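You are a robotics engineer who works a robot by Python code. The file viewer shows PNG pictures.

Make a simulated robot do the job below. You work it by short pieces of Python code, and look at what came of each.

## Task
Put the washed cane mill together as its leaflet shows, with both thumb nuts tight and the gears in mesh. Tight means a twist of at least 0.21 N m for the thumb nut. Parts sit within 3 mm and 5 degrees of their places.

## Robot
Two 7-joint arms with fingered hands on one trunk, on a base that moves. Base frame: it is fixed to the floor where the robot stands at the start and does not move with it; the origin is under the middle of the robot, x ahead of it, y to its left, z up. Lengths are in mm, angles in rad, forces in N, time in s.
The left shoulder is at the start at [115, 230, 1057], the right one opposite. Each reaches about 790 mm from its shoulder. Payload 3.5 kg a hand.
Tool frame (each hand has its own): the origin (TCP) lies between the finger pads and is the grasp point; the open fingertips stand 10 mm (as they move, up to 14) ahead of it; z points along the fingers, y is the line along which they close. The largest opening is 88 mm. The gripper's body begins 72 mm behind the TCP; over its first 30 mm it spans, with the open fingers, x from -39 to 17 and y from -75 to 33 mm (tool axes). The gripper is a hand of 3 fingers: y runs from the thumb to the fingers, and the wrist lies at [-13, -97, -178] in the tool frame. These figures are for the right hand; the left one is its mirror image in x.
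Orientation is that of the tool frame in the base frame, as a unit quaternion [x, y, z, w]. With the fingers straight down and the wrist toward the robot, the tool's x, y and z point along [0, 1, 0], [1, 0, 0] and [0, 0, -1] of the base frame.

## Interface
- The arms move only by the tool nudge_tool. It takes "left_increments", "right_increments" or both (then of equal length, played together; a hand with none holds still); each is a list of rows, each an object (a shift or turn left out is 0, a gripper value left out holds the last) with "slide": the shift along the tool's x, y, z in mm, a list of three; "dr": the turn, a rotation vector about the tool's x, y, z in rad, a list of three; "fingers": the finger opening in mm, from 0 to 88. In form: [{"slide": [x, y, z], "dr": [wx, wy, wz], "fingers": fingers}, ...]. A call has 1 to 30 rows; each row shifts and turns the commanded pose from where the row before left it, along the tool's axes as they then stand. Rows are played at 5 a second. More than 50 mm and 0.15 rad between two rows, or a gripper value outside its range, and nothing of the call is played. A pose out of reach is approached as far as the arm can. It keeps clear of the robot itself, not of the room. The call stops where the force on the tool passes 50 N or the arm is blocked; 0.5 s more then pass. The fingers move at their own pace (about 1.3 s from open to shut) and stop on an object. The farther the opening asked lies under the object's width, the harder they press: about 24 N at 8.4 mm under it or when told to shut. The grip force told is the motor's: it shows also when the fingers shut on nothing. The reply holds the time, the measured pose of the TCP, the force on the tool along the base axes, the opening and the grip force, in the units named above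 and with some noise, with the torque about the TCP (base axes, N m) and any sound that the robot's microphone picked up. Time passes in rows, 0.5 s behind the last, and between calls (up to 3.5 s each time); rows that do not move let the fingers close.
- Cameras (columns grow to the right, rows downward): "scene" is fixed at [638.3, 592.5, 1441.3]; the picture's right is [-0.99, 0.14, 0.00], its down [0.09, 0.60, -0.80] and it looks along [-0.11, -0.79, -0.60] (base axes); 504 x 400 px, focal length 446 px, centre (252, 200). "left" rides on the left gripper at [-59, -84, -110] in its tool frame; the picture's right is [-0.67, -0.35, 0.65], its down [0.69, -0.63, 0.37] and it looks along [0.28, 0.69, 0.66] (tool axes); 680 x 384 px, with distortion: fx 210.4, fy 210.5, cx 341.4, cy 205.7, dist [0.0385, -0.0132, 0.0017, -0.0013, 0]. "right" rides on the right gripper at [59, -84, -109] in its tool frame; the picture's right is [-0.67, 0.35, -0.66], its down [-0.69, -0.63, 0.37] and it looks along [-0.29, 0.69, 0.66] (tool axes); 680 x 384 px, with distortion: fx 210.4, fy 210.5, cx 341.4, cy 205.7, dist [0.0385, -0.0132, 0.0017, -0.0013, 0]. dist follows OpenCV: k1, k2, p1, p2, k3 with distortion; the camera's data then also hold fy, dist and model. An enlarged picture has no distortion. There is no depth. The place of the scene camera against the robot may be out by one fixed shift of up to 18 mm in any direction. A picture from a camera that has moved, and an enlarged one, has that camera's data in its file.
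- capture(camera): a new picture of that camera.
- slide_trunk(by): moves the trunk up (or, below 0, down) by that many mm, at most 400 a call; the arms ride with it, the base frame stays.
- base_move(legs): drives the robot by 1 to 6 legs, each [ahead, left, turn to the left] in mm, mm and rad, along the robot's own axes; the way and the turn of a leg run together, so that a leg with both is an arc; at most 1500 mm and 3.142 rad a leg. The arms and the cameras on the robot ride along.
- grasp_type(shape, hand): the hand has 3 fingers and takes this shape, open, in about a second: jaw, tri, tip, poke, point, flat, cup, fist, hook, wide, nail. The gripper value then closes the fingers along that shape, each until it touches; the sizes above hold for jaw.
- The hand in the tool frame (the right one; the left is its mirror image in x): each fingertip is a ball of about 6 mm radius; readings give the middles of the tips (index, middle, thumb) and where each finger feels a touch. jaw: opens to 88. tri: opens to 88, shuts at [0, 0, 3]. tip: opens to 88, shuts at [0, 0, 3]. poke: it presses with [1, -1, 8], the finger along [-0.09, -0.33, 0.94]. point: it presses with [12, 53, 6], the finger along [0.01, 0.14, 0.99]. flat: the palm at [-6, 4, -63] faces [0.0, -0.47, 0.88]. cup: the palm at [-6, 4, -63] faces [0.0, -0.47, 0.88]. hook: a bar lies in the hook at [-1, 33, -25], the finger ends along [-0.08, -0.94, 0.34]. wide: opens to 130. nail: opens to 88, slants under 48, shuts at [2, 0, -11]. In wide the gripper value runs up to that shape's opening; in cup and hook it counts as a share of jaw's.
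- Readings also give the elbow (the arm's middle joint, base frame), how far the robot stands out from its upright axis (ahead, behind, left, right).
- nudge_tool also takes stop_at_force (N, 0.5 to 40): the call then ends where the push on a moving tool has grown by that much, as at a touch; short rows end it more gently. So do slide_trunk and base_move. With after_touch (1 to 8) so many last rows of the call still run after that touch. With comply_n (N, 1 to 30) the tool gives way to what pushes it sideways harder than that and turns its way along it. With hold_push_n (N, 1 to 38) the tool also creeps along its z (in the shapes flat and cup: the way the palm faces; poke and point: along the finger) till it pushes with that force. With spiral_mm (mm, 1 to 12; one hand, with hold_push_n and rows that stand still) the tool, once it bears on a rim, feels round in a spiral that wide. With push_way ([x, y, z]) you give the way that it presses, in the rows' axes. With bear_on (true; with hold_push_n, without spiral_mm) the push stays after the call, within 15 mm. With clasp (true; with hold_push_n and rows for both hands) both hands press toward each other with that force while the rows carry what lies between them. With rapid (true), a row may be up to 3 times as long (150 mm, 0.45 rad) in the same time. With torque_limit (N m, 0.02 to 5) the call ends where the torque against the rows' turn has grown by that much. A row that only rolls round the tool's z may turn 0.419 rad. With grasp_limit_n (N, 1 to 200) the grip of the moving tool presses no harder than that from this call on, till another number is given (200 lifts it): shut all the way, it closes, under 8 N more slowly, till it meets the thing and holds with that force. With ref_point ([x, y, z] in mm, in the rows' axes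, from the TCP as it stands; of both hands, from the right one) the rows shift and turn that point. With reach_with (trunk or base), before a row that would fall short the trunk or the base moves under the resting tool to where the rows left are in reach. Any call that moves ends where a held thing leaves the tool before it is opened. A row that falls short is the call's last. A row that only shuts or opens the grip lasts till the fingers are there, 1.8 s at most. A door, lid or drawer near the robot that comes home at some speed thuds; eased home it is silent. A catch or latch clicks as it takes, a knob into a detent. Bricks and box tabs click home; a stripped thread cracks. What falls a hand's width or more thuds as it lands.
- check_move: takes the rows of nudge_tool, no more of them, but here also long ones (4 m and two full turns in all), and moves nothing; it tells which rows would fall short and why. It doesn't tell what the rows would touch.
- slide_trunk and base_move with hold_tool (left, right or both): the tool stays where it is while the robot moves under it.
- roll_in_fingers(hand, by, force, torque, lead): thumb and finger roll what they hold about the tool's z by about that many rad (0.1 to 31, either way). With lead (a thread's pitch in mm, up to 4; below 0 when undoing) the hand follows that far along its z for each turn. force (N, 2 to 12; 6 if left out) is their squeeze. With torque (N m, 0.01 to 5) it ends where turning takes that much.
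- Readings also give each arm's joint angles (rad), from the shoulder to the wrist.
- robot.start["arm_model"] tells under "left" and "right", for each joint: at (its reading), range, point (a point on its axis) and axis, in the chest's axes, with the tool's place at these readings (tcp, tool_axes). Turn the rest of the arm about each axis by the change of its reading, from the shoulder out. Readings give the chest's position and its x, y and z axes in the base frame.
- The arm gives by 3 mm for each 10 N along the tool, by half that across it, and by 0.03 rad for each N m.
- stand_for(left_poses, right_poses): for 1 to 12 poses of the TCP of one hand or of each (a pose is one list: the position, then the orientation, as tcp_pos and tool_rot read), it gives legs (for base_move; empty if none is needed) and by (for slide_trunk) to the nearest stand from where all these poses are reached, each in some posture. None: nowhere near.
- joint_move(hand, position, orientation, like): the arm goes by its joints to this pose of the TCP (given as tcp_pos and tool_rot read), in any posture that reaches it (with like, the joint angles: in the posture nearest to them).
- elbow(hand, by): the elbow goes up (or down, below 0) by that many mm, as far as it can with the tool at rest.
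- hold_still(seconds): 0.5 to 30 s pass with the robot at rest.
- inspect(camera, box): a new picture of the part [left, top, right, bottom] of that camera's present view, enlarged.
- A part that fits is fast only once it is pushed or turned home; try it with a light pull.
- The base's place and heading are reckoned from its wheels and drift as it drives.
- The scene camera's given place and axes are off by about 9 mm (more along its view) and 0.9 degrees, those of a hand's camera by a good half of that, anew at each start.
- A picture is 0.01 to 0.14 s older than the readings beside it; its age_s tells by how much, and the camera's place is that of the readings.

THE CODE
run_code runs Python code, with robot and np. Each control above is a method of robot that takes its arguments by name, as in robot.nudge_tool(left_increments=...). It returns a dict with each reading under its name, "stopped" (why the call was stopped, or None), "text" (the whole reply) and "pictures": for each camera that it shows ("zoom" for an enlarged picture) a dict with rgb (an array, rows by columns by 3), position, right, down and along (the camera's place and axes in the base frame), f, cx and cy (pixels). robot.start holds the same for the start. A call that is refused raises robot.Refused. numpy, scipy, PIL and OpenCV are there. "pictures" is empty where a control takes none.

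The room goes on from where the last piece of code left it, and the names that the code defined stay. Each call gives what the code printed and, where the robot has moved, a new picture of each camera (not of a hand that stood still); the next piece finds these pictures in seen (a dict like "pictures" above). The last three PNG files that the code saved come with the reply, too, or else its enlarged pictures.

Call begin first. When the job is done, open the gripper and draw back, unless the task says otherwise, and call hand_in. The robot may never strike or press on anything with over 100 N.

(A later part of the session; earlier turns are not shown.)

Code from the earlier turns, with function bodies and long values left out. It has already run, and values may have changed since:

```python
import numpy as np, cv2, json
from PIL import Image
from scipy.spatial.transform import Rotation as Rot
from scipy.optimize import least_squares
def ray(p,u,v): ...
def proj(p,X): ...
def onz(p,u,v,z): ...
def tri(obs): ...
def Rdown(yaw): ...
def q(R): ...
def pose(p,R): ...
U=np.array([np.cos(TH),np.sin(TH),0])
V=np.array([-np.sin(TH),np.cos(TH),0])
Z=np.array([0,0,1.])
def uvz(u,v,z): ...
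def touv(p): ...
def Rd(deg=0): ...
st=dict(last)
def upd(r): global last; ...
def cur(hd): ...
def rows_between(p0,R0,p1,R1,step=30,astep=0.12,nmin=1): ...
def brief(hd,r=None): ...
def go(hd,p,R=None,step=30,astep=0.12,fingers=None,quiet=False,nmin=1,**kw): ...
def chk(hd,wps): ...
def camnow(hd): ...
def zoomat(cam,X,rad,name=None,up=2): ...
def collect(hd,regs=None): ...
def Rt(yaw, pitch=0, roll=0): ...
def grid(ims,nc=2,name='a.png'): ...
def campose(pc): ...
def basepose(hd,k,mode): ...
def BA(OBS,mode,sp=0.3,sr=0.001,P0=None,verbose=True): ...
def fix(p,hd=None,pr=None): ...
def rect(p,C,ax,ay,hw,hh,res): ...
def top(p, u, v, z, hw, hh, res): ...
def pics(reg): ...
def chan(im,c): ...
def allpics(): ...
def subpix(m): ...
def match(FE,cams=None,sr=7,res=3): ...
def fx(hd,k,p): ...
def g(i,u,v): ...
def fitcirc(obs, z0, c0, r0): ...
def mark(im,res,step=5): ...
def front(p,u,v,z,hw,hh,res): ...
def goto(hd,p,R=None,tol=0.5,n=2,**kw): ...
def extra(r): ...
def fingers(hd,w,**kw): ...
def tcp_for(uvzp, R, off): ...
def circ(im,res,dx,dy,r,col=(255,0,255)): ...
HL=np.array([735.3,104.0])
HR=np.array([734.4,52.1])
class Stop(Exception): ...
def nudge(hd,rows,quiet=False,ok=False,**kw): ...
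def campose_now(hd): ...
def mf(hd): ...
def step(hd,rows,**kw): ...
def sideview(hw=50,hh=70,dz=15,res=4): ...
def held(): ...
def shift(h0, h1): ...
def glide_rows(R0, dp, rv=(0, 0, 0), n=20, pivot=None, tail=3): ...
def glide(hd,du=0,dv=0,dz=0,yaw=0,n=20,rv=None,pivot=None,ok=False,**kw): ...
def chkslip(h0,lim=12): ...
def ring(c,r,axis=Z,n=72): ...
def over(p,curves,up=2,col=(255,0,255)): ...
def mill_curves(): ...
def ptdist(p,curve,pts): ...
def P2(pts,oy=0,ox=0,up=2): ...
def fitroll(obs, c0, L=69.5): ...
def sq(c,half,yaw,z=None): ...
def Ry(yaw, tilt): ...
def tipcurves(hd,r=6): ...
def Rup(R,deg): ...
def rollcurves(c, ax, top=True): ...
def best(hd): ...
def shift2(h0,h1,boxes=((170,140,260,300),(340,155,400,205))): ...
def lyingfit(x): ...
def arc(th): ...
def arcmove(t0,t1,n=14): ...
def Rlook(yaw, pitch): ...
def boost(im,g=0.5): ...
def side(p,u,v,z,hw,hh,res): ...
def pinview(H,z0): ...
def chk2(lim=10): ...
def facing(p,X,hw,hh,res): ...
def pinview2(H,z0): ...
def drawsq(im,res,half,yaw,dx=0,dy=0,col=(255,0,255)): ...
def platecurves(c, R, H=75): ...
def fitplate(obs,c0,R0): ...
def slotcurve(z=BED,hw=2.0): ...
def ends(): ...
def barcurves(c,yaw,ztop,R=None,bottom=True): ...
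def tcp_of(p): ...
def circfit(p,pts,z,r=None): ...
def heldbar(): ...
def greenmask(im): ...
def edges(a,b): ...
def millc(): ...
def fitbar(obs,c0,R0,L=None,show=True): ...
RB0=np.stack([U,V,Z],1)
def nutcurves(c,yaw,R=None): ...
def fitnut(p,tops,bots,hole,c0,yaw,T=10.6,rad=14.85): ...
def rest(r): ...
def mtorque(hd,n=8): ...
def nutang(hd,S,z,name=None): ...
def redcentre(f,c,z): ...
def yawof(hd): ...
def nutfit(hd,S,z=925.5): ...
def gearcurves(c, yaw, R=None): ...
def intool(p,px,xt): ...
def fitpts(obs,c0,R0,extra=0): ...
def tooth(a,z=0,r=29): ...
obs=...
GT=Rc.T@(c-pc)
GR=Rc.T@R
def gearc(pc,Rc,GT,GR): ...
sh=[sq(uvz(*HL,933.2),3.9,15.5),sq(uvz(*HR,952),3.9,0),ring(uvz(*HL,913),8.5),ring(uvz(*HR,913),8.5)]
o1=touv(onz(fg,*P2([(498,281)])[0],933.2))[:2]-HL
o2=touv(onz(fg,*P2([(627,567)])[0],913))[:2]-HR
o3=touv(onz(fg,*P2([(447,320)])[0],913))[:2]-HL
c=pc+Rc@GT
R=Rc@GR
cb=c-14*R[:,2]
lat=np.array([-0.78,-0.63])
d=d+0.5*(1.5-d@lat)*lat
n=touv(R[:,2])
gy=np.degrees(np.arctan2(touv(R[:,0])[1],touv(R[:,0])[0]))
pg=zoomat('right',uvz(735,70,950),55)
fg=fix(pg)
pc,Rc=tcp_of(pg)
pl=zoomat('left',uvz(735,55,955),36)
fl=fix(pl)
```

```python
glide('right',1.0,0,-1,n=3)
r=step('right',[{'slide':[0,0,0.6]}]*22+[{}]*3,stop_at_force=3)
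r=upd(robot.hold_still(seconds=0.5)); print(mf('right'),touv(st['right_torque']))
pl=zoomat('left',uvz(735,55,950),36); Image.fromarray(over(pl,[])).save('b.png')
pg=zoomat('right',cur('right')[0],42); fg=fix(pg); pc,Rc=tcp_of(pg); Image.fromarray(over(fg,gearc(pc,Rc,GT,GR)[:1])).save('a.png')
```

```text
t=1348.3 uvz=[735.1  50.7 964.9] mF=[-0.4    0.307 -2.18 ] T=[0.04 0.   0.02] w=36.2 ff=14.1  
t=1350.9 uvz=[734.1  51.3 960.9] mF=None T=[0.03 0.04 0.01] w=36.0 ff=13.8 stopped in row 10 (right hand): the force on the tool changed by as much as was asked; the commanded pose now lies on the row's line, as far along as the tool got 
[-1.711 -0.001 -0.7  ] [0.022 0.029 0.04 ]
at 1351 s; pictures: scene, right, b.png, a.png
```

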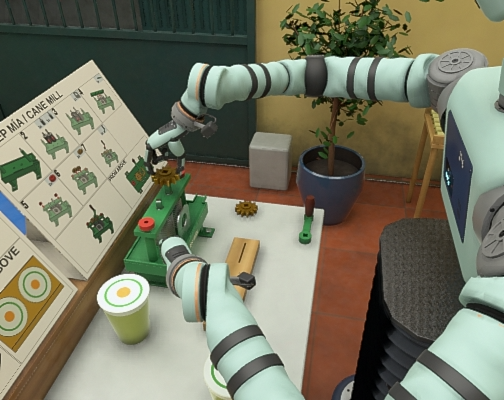

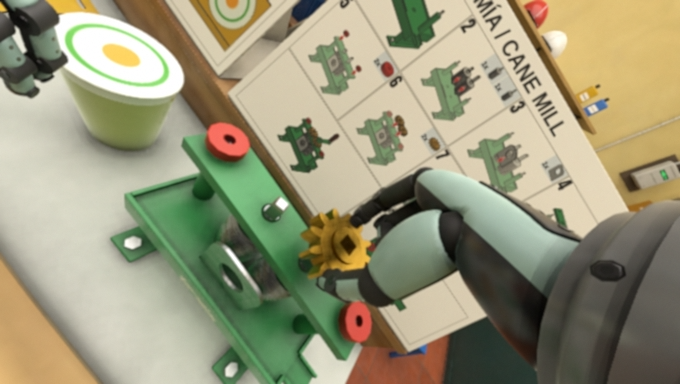

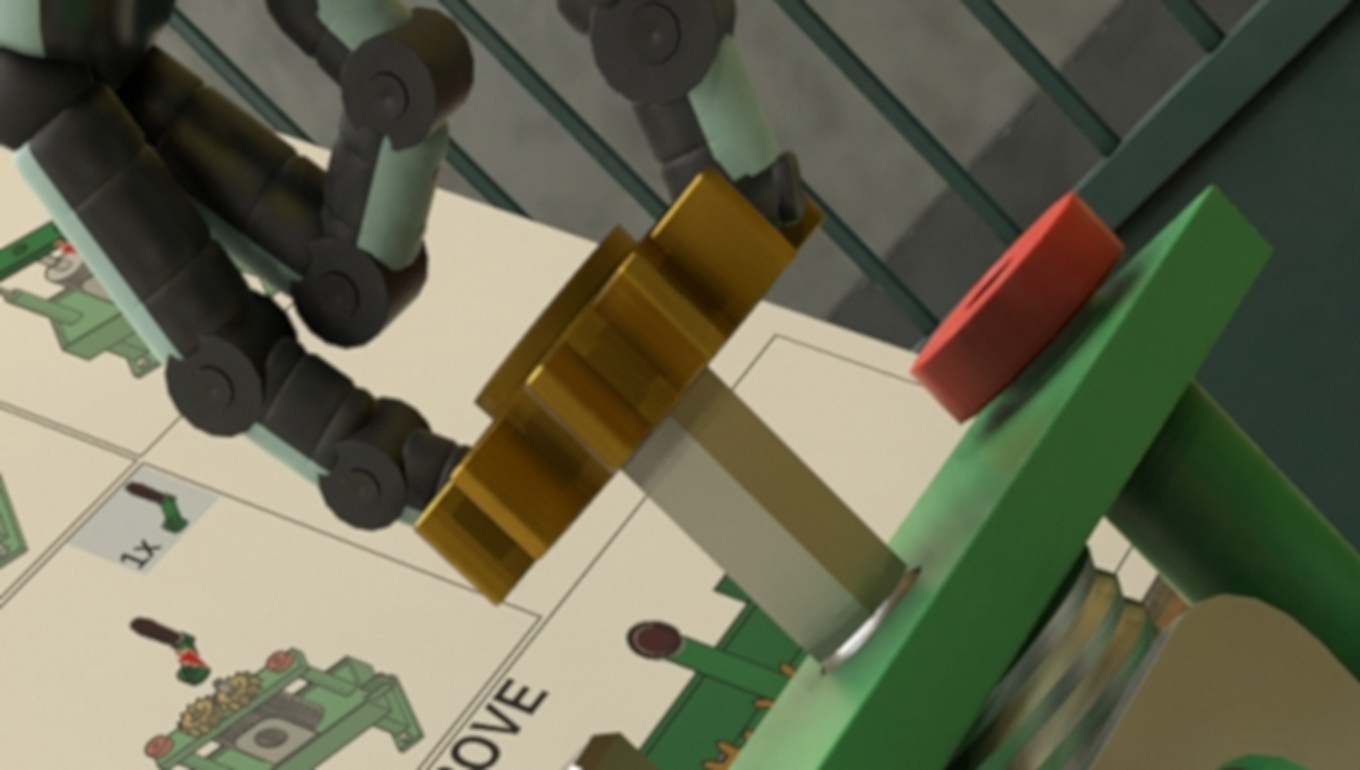

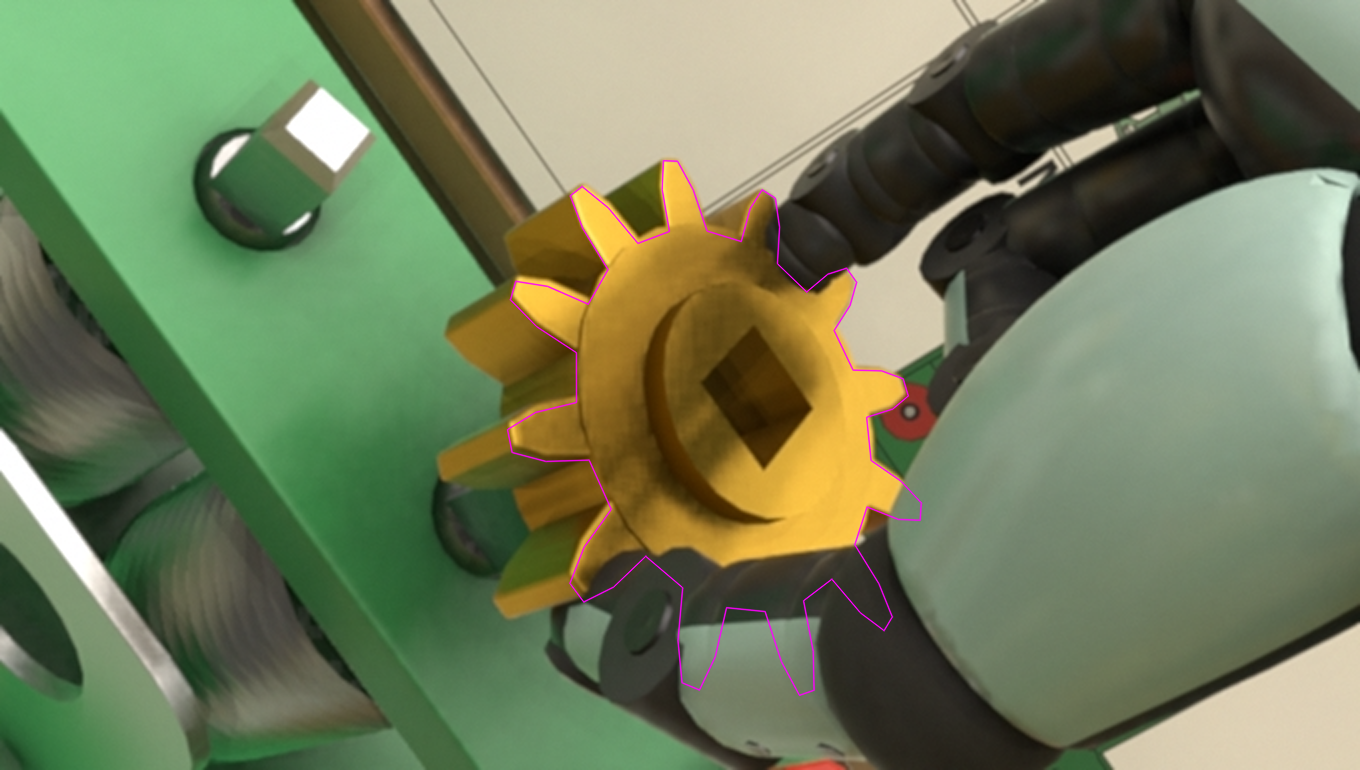

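```python
def down_follow(hd,total,seg=4,fmax=3,gain=0.25,Fz0=-2.2,lim=0.7):
    z0=cur(hd)[0][2]; stuck=0
    for i in range(25):
        left=total-(z0-cur(hd)[0][2])
        if left<0.4: break
        zb=cur(hd)[0][2]
        n=int(np.ceil(min(seg,left)/0.6))
        r=step(hd,[{'slide':[float(x) for x in cur(hd)[1].T@uvz(0,0,-min(seg,left)/n)]}]*n+[{}]*3,stop_at_force=fmax)
        if r['stopped']: upd(robot.hold_still(seconds=0.5)); print('    F',mf(hd))
        F=mf(hd)
        if F[2]-Fz0>2.0 and zb-cur(hd)[0][2]<1.0: stuck+=1
        else: stuck=0
        if stuck>=2: print('blocked'); return False
        if np.hypot(F[0],F[1])>0.9:
            s=np.clip(F[:2]*gain,-lim,lim); step(hd,[{'slide':[float(x) for x in cur(hd)[1].T@uvz(s[0],s[1],0)]},{},{}])
    return True
glide('right',-0.8,0,0,n=2)
down_follow('right',12)
pl=zoomat('left',uvz(735,55,940),36); Image.fromarray(over(pl,[])).save('b.png')
pg=zoomat('right',cur('right')[0],42); fg=fix(pg); pc,Rc=tcp_of(pg); Image.fromarray(over(fg,gearc(pc,Rc,GT,GR)[:1])).save('a.png')
```

```text
t=1352.4 uvz=[734.1  51.3 960.9] mF=[-1.906 -0.173 -0.62 ] T=[0.03 0.01 0.01] w=36.0 ff=13.7  
t=1354.6 uvz=[735.1  51.1 958.1] mF=[-1.388  0.013 -1.87 ] T=[0.02 0.02 0.01] w=35.3 ff=14.4  
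t=1355.3 uvz=[734.7  51.4 956.1] mF=[-0.38   0.124 -2.   ] T=[-0.02  0.06  0.01] w=35.4 ff=14.5  
t=1357.5 uvz=[733.8  50.6 952.3] mF=[-1.516 -0.231 -1.75 ] T=[-0.02  0.02  0.  ] w=35.3 ff=13.7  
t=1358.2 uvz=[733.3  50.6 951.8] mF=[ 0.244  0.4   -2.37 ] T=[ 0.   -0.03 -0.01] w=35.2 ff=13.8  
t=1360.0 uvz=[733.4  51.3 949.3] mF=[ 0.088 -0.477 -2.24 ] T=[-0.01  0.01  0.01] w=34.7 ff=14.1
at 1360 s; pictures: scene, right, b.png, a.png
```

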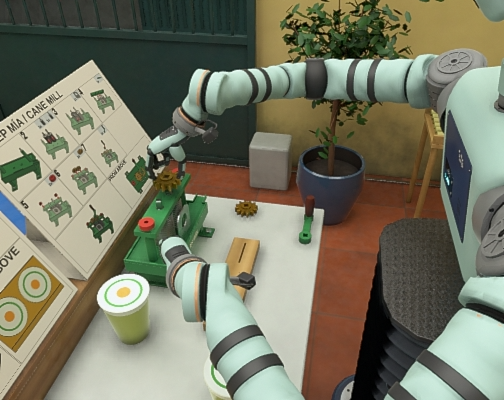

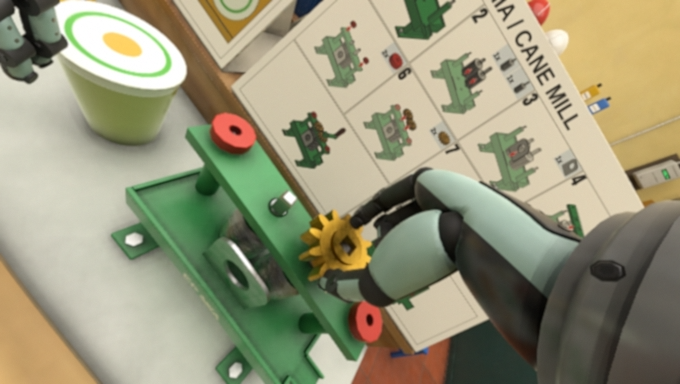

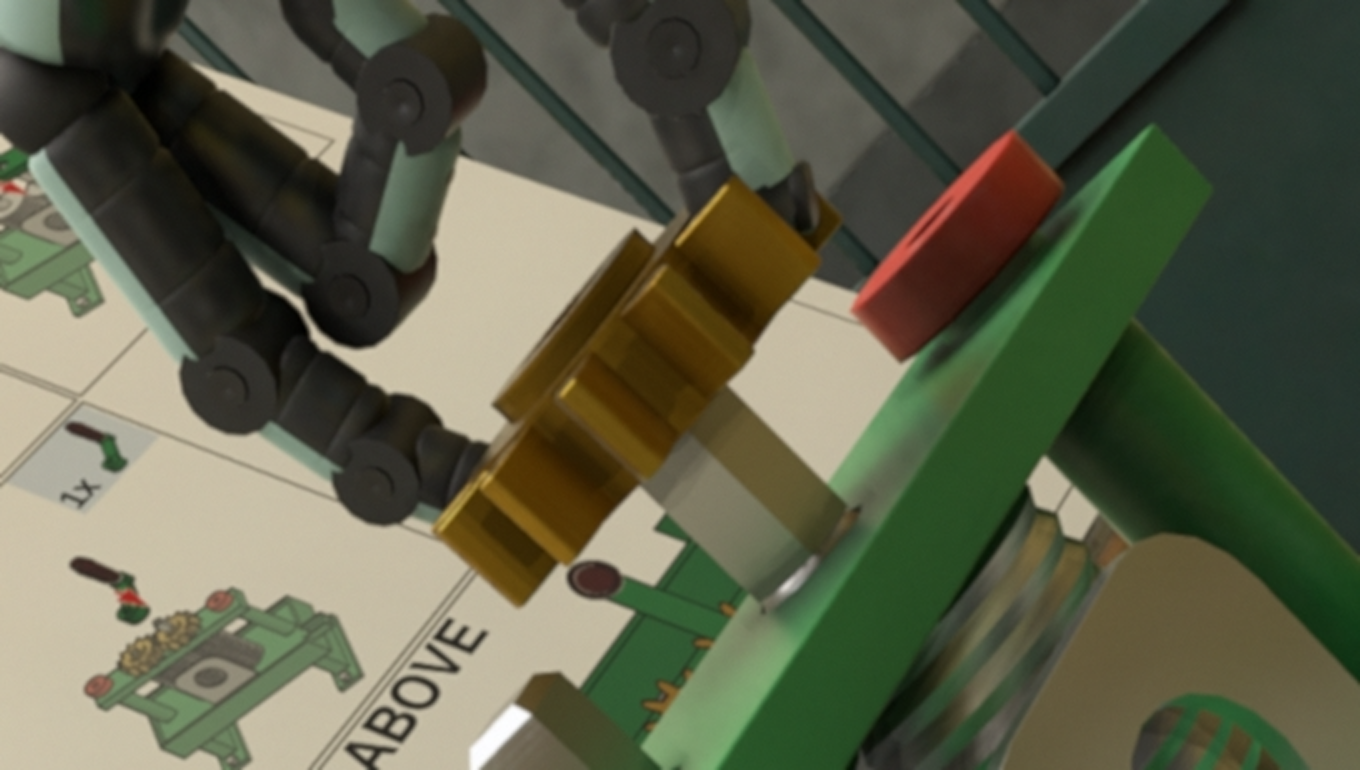

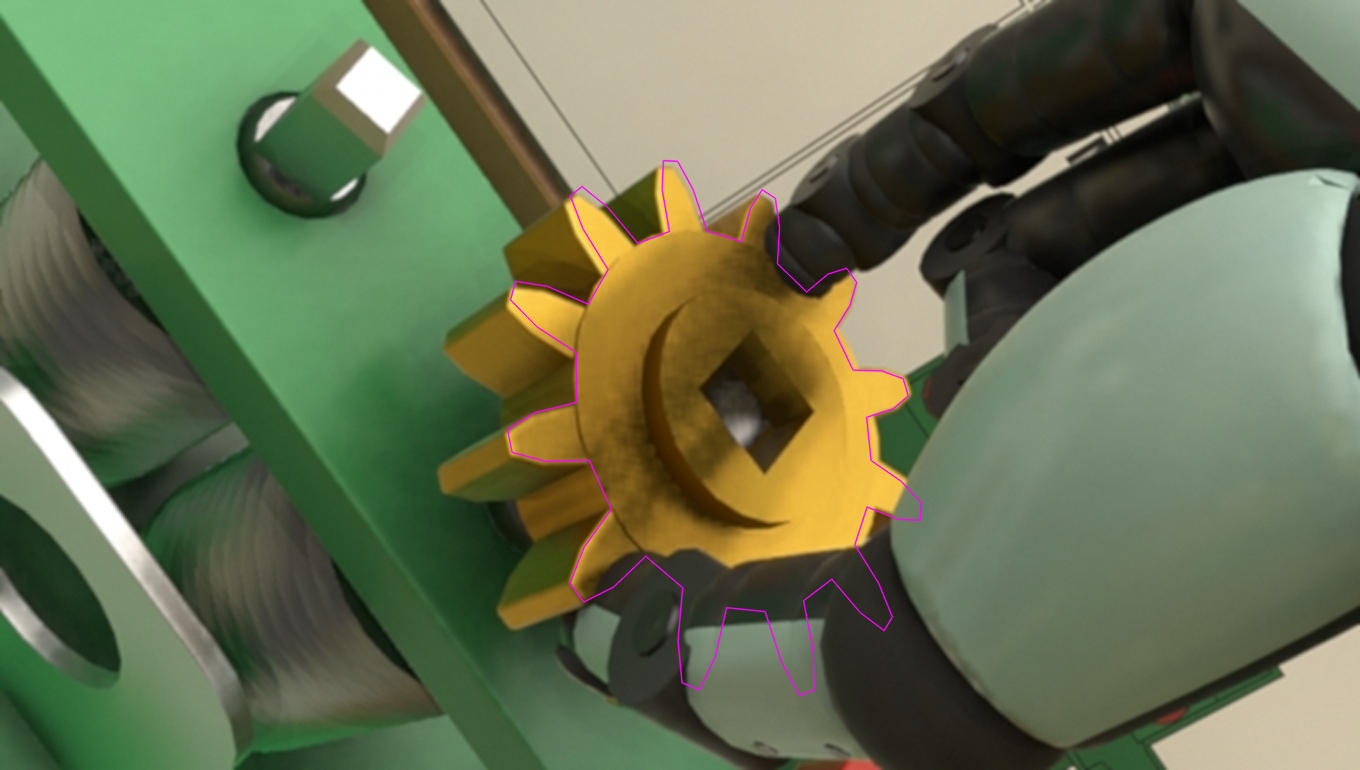

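```python
down_follow('right',26,seg=7)
pl=zoomat('left',uvz(735,55,935),36); Image.fromarray(over(pl,[])).save('b.png')
print(st['right_touch'])
```

```text
t=1362.7 uvz=[734.1  51.7 943.2] mF=None T=[ 0.06 -0.01  0.03] w=34.8 ff=14.6 stopped in row 11 (right hand): the force on the tool changed by as much as was asked; the commanded pose now lies on the row's line, as far along as the tool got 
    F [ 1.525  0.361 -2.85 ]
t=1363.9 uvz=[734.2  51.7 943.4] mF=[-0.919 -0.186 -3.92 ] T=[0.04 0.04 0.01] w=34.7 ff=14.3  
t=1367.1 uvz=[734.4  52.  938.9] mF=[-0.332 -1.972 -0.27 ] T=[ 0.07  0.   -0.04] w=34.1 ff=13.6  
t=1367.8 uvz=[734.4  52.1 938.9] mF=[-0.111 -1.971 -0.46 ] T=[ 0.07  0.02 -0.03] w=34.1 ff=14.3  
t=1371.0 uvz=[733.1  52.  931.5] mF=[ 1.741 -1.858  0.03 ] T=[0.06 0.01 0.  ] w=34.1 ff=14.0  
t=1371.7 uvz=[733.4  51.8 931.5] mF=[ 0.055 -1.154 -0.55 ] T=[ 0.08 -0.02 -0.02] w=34.1 ff=14.4  
t=1374.1 uvz=[733.5  51.2 927.8] mF=None T=[0.04 0.01 0.02] w=34.1 ff=14.0 stopped in row 9 (right hand): the force on the tool changed by as much as was asked; the commanded pose now lies on the row's line, as far along as the tool got 
    F [-0.271 -0.198 -0.8  ]
t=1376.0 uvz=[733.7  51.2 927.8] mF=None T=[ 0.04  0.   -0.01] w=34.1 ff=14.3 stopped in row 4 (right hand): the force on the tool changed by as much as was asked; the commanded pose now lies on the row's line, as far along as the tool got 
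    F [-0.57  -0.374 -0.55 ]
t=1378.1 uvz=[733.8  51.2 927.8] mF=None T=[ 0.03  0.   -0.04] w=34.1 ff=13.7 stopped in row 5 (right hand): the force on the tool changed by as much as was asked; the commanded pose now lies on the row's line, as far along as the tool got 
    F [-0.958 -1.002 -0.59 ]
t=1379.2 uvz=[733.6  51.2 927.8] mF=[ 1.145 -0.043 -1.34 ] T=[ 0.07 -0.01  0.01] w=34.3 ff=13.7  
t=1380.5 uvz=[733.8  51.2 927.8] mF=None T=[ 0.03  0.02 -0.02] w=34.0 ff=13.7 stopped in row 4 (right hand): the force on the tool changed by as much as was asked; the commanded pose now lies on the row's line, as far along as the tool got 
    F [-0.313 -0.508 -0.49 ]
t=1382.4 uvz=[733.8  51.2 927.8] mF=None T=[ 0.05 -0.    0.01] w=34.0 ff=14.1 stopped in row 4 (right hand): the force on the tool changed by as much as was asked; the commanded pose now lies on the row's line, as far along as the tool got 
    F [-1.13  -0.279 -0.29 ]
t=1383.5 uvz=[733.8  51.1 927.8] mF=[-0.5   -0.519 -0.79 ] T=[ 0.09 -0.01  0.02] w=34.0 ff=14.1  
t=1384.8 uvz=[733.7  51.2 927.8] mF=None T=[0.03 0.05 0.  ] w=34.0 ff=13.8 stopped in row 4 (right hand): the force on the tool changed by as much as was asked; the commanded pose now lies on the row's line, as far along as the tool got 
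    F [ 0.501  0.329 -0.71 ]
t=1386.4 uvz=[733.8  51.  927.8] mF=None T=[ 0.03  0.05 -0.03] w=33.9 ff=13.9 stopped in row 3 (right hand): the force on the tool changed by as much as was asked; the commanded pose now lies on the row's line, as far along as the tool got 
    F [-0.997 -0.329 -0.82 ]
t=1387.6 uvz=[733.6  50.9 927.8] mF=[ 1.562 -0.461 -1.07 ] T=[0.04 0.03 0.01] w=34.3 ff=14.4  
t=1389.2 uvz=[733.2  51.  927.8] mF=None T=[ 0.02 -0.03 -0.04] w=34.2 ff=13.5 stopped in row 5 (right hand): the force on the tool changed by as much as was asked; the commanded pose now lies on the row's line, as far along as the tool got 
    F [ 0.799 -0.267 -0.73 ]
t=1390.9 uvz=[734.2  52.7 927.2] mF=None T=[ 0.05  0.02 -0.05] w=34.3 ff=13.8 stopped in row 4 (right hand): the force on the tool changed by as much as was asked; the commanded pose now lies on the row's line, as far along as the tool got 
    F [ 2.573  0.696 -0.72 ]
t=1392.1 uvz=[734.5  52.6 927.2] mF=[ 0.238  0.947 -0.45 ] T=[ 0.01 -0.01  0.02] w=34.3 ff=14.4  
t=1393.5 uvz=[734.7  52.7 927.2] mF=None T=[ 0.05  0.01 -0.03] w=34.2 ff=13.9 stopped in row 5 (right hand): the force on the tool changed by as much as was asked; the commanded pose now lies on the row's line, as far along as the tool got 
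    F [-0.263 -0.406 -0.49 ]
t=1395.5 uvz=[735.   52.2 927.3] mF=None T=[0.06 0.   0.  ] w=33.9 ff=13.9 stopped in row 4 (right hand): the force on the tool changed by as much as was asked; the commanded pose now lies on the row's line, as far along as the tool got 
    F [-1.012 -0.471 -0.98 ]
t=1396.6 uvz=[735.   52.2 927.3] mF=[-1.156 -0.795 -1.06 ] T=[ 0.03  0.04 -0.01] w=33.9 ff=13.8  
t=1398.0 uvz=[735.1  52.2 927.3] mF=None T=[0.05 0.02 0.03] w=33.9 ff=14.4 stopped in row 4 (right hand): the force on the tool changed by as much as was asked; the commanded pose now lies on the row's line, as far along as the tool got 
    F [-0.464 -0.718 -0.85 ]
t=1399.8 uvz=[734.9  52.1 927.3] mF=None T=[ 0.08  0.03 -0.01] w=33.9 ff=14.1 stopped in row 4 (right hand): the force on the tool changed by as much as was asked; the commanded pose now lies on the row's line, as far along as the tool got 
    F [-0.299 -0.176 -0.7  ]
t=1401.6 uvz=[735.   52.2 927.3] mF=None T=[ 0.07  0.02 -0.03] w=33.9 ff=14.1 stopped in row 4 (right hand): the force on the tool changed by as much as was asked; the commanded pose now lies on the row's line, as far along as the tool got 
    F [-1.01  -0.259 -0.45 ]
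t=1402.7 uvz=[734.7  52.1 927.3] mF=[ 0.828  0.144 -0.82 ] T=[ 0.07 -0.03 -0.04] w=34.2 ff=13.9  
t=1404.3 uvz=[735.   52.2 927.3] mF=None T=[ 0.06 -0.02 -0.02] w=34.0 ff=14.3 stopped in row 5 (right hand): the force on the tool changed by as much as was asked; the commanded pose now lies on the row's line, as far along as the tool got 
    F [-0.574 -0.301 -1.16 ]
t=1406.2 uvz=[735.1  52.2 927.3] mF=None T=[ 0.04 -0.01  0.01] w=34.0 ff=14.1 stopped in row 4 (right hand): the force on the tool changed by as much as was asked; the commanded pose now lies on the row's line, as far along as the tool got 
    F [-0.894 -0.167 -0.85 ]
t=1407.3 uvz=[735.1  52.2 927.3] mF=[-0.897 -0.221 -0.71 ] T=[0.06 0.   0.03] w=34.0 ff=14.5  
t=1408.6 uvz=[734.9  52.1 927.3] mF=None T=[ 0.07 -0.02 -0.02] w=34.0 ff=13.7 stopped in row 4 (right hand): the force on the tool changed by as much as was asked; the commanded pose now lies on the row's line, as far along as the tool got 
    F [ 1.233 -0.394 -0.89 ]
t=1409.7 uvz=[734.9  51.8 927.3] mF=[-0.11   1.473 -0.76 ] T=[0.1  0.02 0.02] w=34.3 ff=14.1  
t=1410.9 uvz=[735.   51.9 927.3] mF=None T=[0.07 0.02 0.03] w=34.3 ff=13.9 stopped in row 3 (right hand): the force on the tool changed by as much as was asked; the commanded pose now lies on the row's line, as far along as the tool got 
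    F [ 0.048 -0.016 -0.51 ]
t=1412.7 uvz=[734.8  52.  927.3] mF=None T=[0.06 0.   0.01] w=34.3 ff=13.9 stopped in row 4 (right hand): the force on the tool changed by as much as was asked; the commanded pose now lies on the row's line, as far along as the tool got 
    F [ 0.091  0.168 -0.59 ]
t=1414.7 uvz=[735.   52.1 927.3] mF=None T=[ 0.07  0.   -0.04] w=33.7 ff=13.9 stopped in row 5 (right hand): the force on the tool changed by as much as was asked; the commanded pose now lies on the row's line, as far along as the tool got 
    F [ 0.351 -0.504 -0.96 ]
t=1416.4 uvz=[734.9  52.  927.3] mF=None T=[ 0.06  0.04 -0.01] w=33.9 ff=14.2 stopped in row 4 (right hand): the force on the tool changed by as much as was asked; the commanded pose now lies on the row's line, as far along as the tool got 
    F [ 0.599 -0.208 -0.61 ]
t=1418.3 uvz=[734.9  52.1 927.3] mF=None T=[ 0.04  0.   -0.03] w=34.1 ff=14.3 stopped in row 4 (right hand): the force on the tool changed by as much as was asked; the commanded pose now lies on the row's line, as far along as the tool got 
    F [-0.564 -0.762 -0.59 ]
t=1419.5 uvz=[734.7  52.1 927.4] mF=[ 0.725 -0.081 -2.88 ] T=[ 0.06  0.01 -0.02] w=34.2 ff=13.7  
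[[0.2, 23.4, 5.2], None, [0.3, -23.2, 3.1]]
at 1420 s; pictures: scene, right, b.png
```

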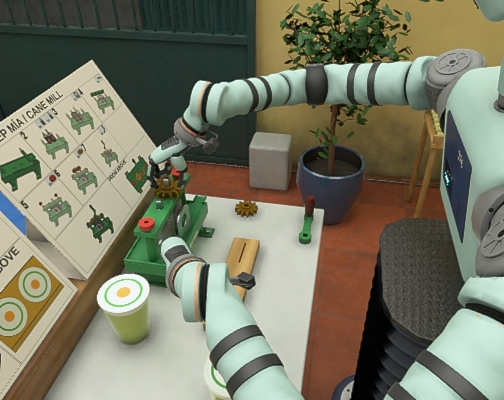

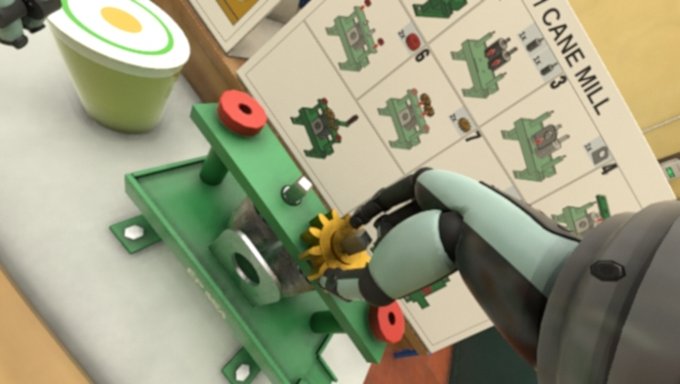

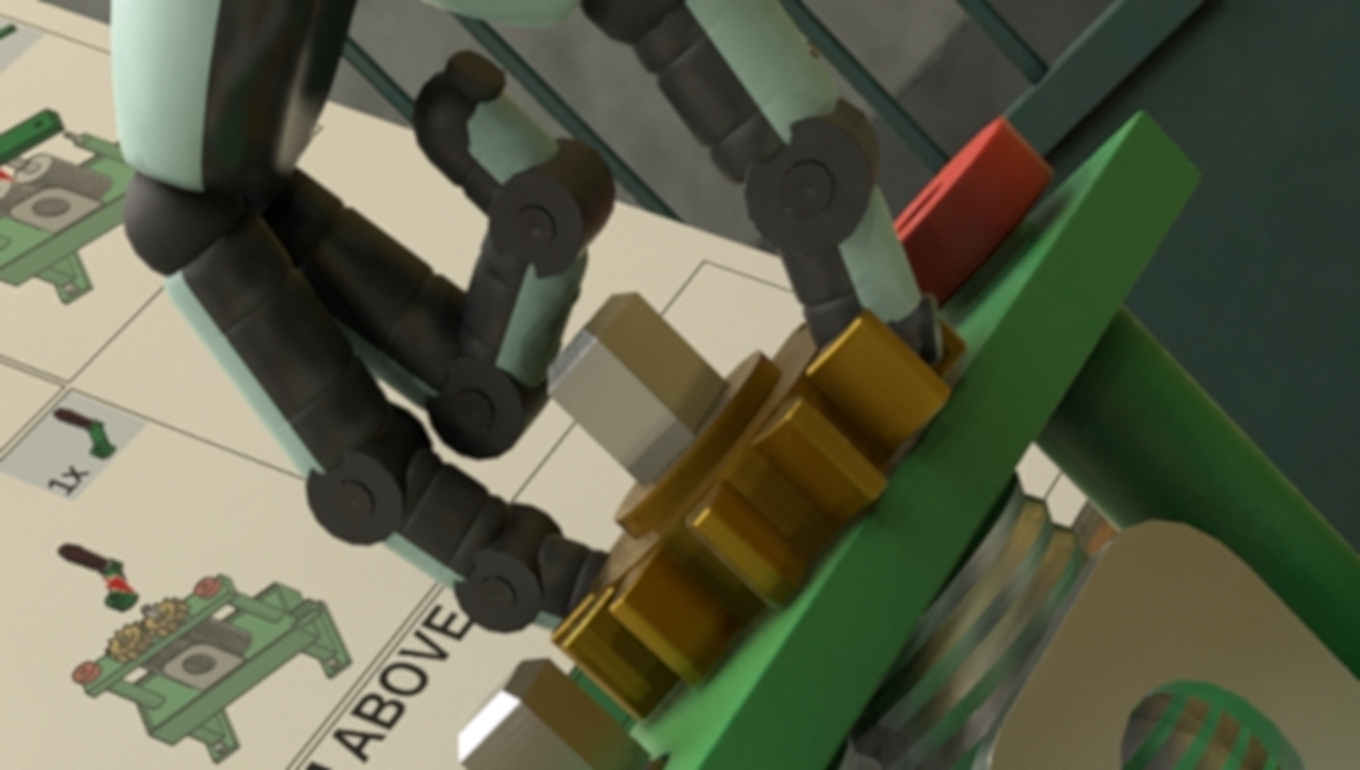

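```python
r=step('right',[{'fingers':46},{},{}],grasp_limit_n=200); print(st['right_fingertips'],st['right_touch'])
r=step('right',[{'slide':[0,0,-1],'fingers':54}]+[{'slide':[0,0,-1.5]}]*3+[{}]*2); print(st['right_fingertips'],st['right_touch'])
glide('right',0,0,55,n=10,stop_at_force=4)
pl=zoomat('left',uvz(735,65,930),40); Image.fromarray(over(pl,[])).save('b.png')
pg=zoomat('right',uvz(735,75,930),55); fg=fix(pg)
Image.fromarray(mark(top(fg,735,70,927.5,55,38,10),10,5)).save('a.png')
```

```text
t=1421.2 uvz=[733.4  50.9 928. ] mF=[ 0.193 -0.536  0.   ] T=[ 0.   -0.01  0.01] w=43.6 ff=4.5  
[[0.1, 28.0, 3.7], [-6.5, -2.3, -42.3], [0.7, -26.1, 1.5]] [[0.4, 26.5, 2.9], None, [-0.5, -23.8, 2.3]]
t=1422.7 uvz=[733.5  51.9 933.7] mF=[ 0.066  0.086 -0.32 ] T=[0.03 0.01 0.  ] w=55.8 ff=0.1  
[[-0.2, 32.3, 3.6], [-6.3, -3.3, -40.1], [0.5, -33.6, 3.3]] [[0.4, 26.5, 2.9], None, [-0.5, -23.8, 2.3]]
t=1426.2 uvz=[733.1  50.8 987.7] mF=[ 0.029 -0.022  0.18 ] T=[-0.    0.01  0.02] w=55.8 ff=0.0
at 1426 s; pictures: scene, right, b.png, a.png
```

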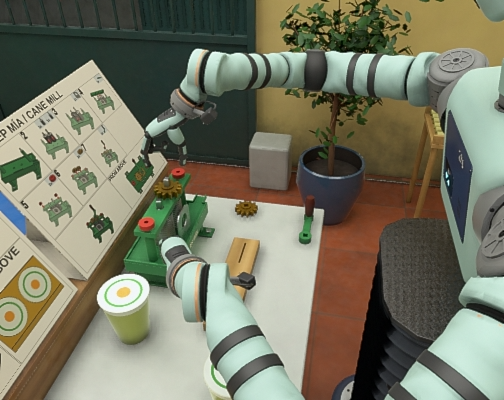

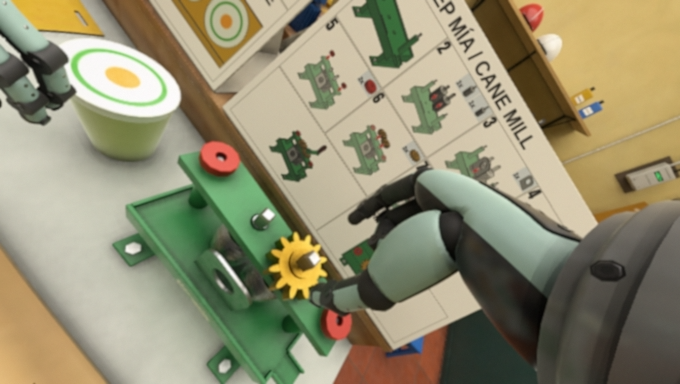

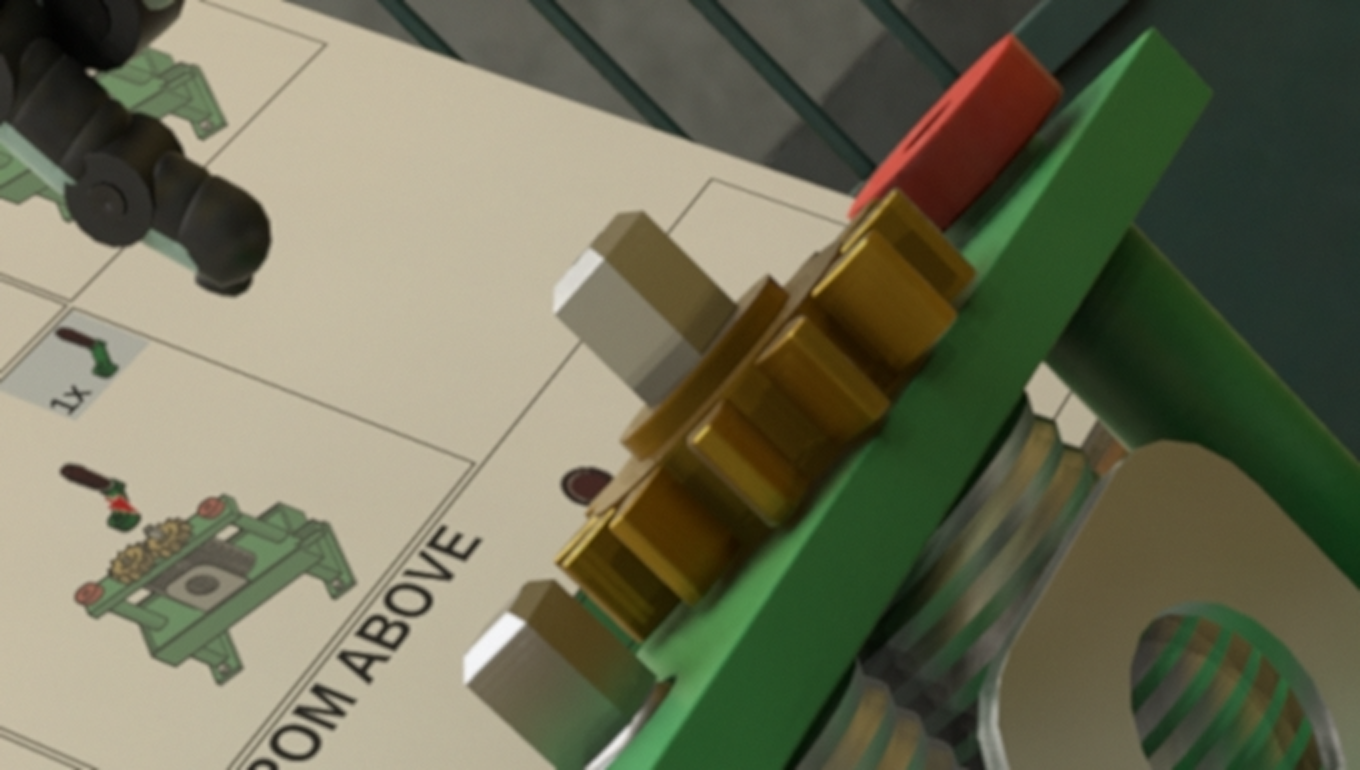

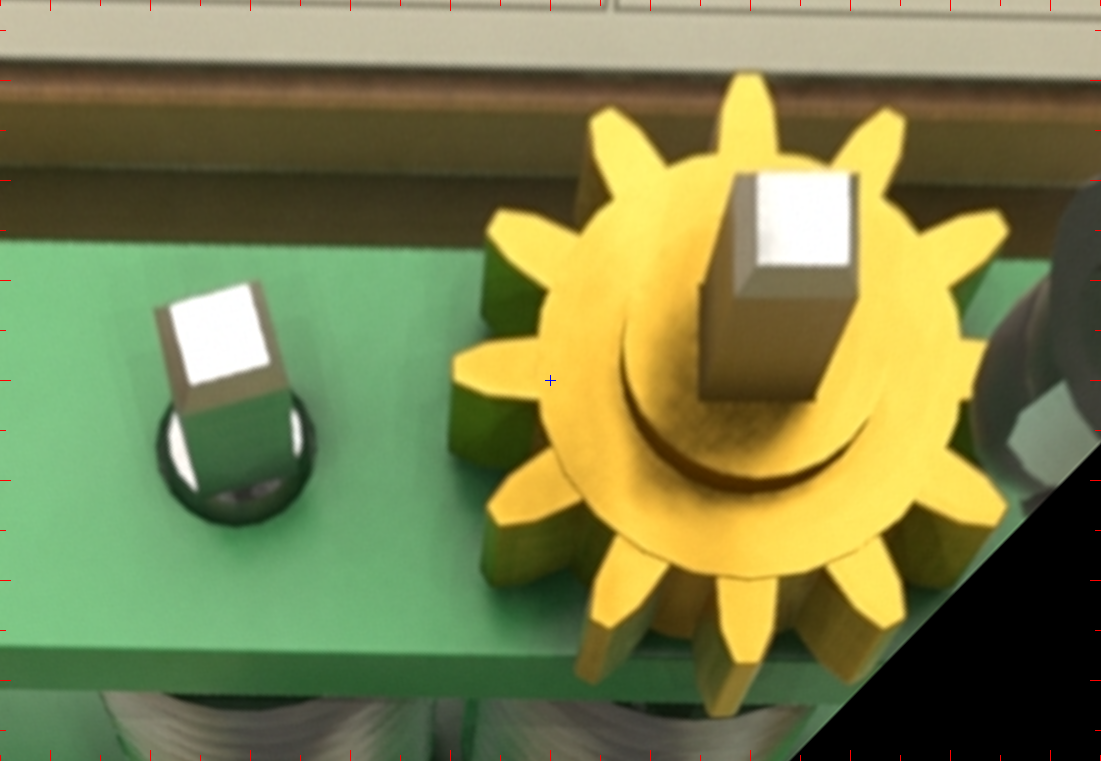

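```python
go('right',uvz(640,-60,985),Rt(0),stop_at_force=8,fingers=66)
go('right',uvz(602,-108,830),Rt(0),stop_at_force=6); print(touv(st['right_elbow']),st['right_joint angles'],st['right_fingertips'])
pg=zoomat('right',uvz(601,-108,778),45); fg=fix(pg); pc,Rc=tcp_of(pg); print(touv(pc))
Image.fromarray(mark(top(fg,*touv(pc)[:2],776.5,40,38,10),10,5)).save('b.png')
```

```text
t=1432.4 right uvz=[637.7 -61.  983. ] yaw=0.4 tilt=[0.3 0.5] F=[-0.7  0.5  0.2] T=[-0.01  0.01  0.  ] w=67.4 ff=0.0 stop=None
t=1439.3 right uvz=[ 604.2 -109.6  832.1] yaw=-0.3 tilt=[-0.2 -0.5] F=[ 0.8  0.4 -0.6] T=[-0.01  0.03  0.  ] w=67.4 ff=0.0 stop=None
[ 327.415 -341.953 1057.8  ] [0.848, 1.236, -0.93, 2.073, 1.037, -1.337, 1.541] [[0.1, 39.2, 4.9], [-6.3, -3.3, -40.1], [-0.1, -38.6, 2.4]]
[ 604.161 -108.885  832.102]
at 1439 s; pictures: scene, right, b.png
```

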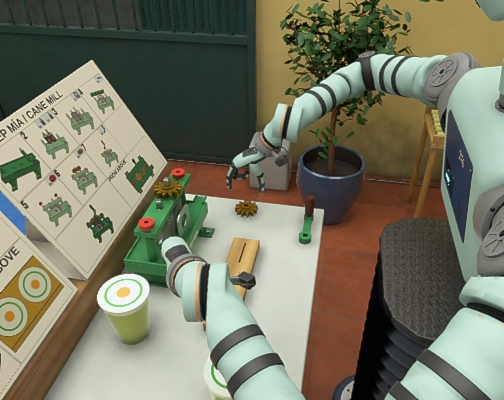

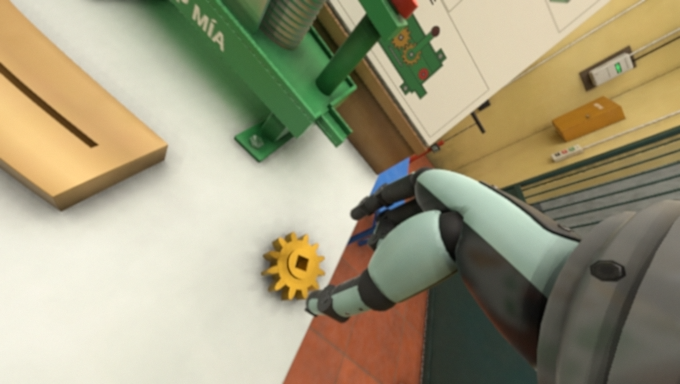

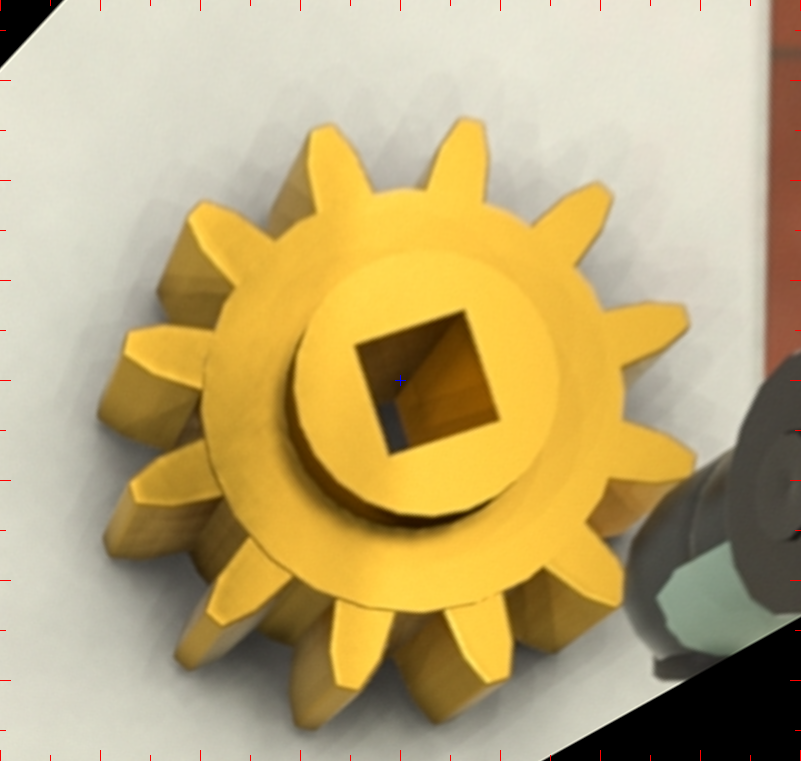

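```python
glide('right',-2.6,0.3,-37,yaw=2.5-yawof('right'),n=12,stop_at_force=4); brief('right')
pg=zoomat('right',uvz(601,-109,778),45); fg=fix(pg); pc,Rc=tcp_of(pg); print(touv(pc))
Image.fromarray(mark(top(fg,*touv(pc)[:2],776.5,40,38,10),10,5)).save('b.png')
```

```text
t=1442.5 uvz=[ 603.  -108.1  795.7] mF=[-0.338 -0.125  0.2  ] T=[-0.01  0.03 -0.03] w=67.4 ff=0.1  
t=1442.5 right uvz=[ 603.  -108.1  795.7] yaw=2.5 tilt=[-0.6 -0.3] F=[0.1 0.4 0.4] T=[-0.01  0.03 -0.03] w=67.4 ff=0.1 stop=None
[ 603.16  -107.184  795.684]
at 1443 s; pictures: scene, right, b.png
```

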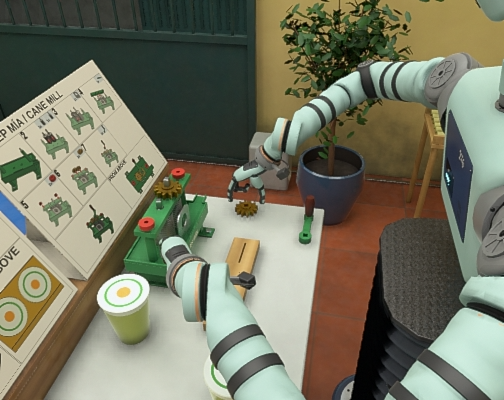

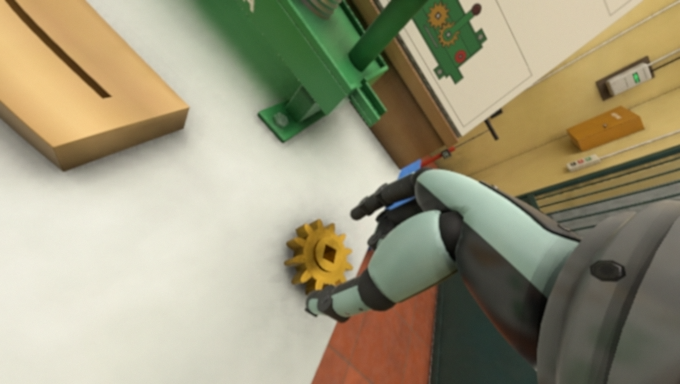

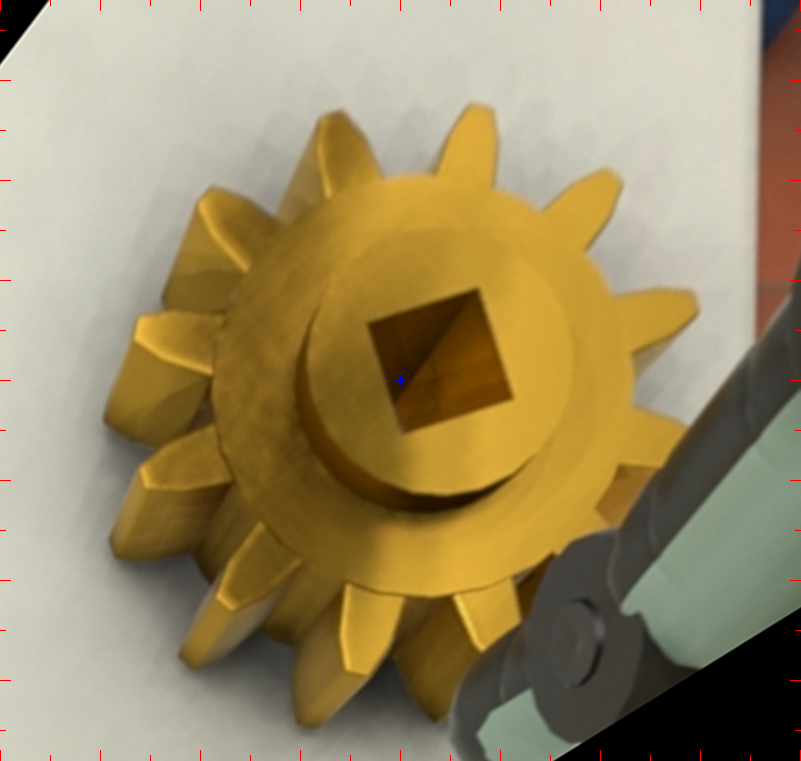

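```python
glide('right',-1.1,-0.65,-22.4,n=12,stop_at_force=3)
r=step('right',[{'fingers':0},{},{},{},{}],grasp_limit_n=14); print(st['right_fingertips'],st['right_touch'])
glide('right',0,0,15,n=10)
pg=zoomat('right',cur('right')[0],42); fg=fix(pg); pc,Rc=tcp_of(pg); print(touv(pc))
Image.fromarray(over(fg,gearc(pc,Rc,GT,GR)[:3])).save('a.png')
```

```text
t=1445.7 uvz=[ 601.1 -109.2  772.7] mF=[-0.144 -0.26   0.26 ] T=[-0.03  0.02  0.  ] w=67.4 ff=0.1  
t=1448.0 uvz=[ 601.1 -109.   772.6] mF=[ 0.041 -0.028  0.1  ] T=[0.05 0.03 0.  ] w=38.1 ff=14.3  
[[-1.5, 25.7, 2.8], [-7.1, -3.2, -45.9], [0.1, -25.6, 1.4]] [[-0.8, 24.8, 3.3], None, [-0.2, -23.2, 1.5]]
t=1450.7 uvz=[ 601.1 -107.5  787.2] mF=[-0.119 -0.241 -1.99 ] T=[ 0.03 -0.01  0.  ] w=37.4 ff=14.6  
[ 601.749 -107.929  786.478]
at 1451 s; pictures: scene, right, a.png
```

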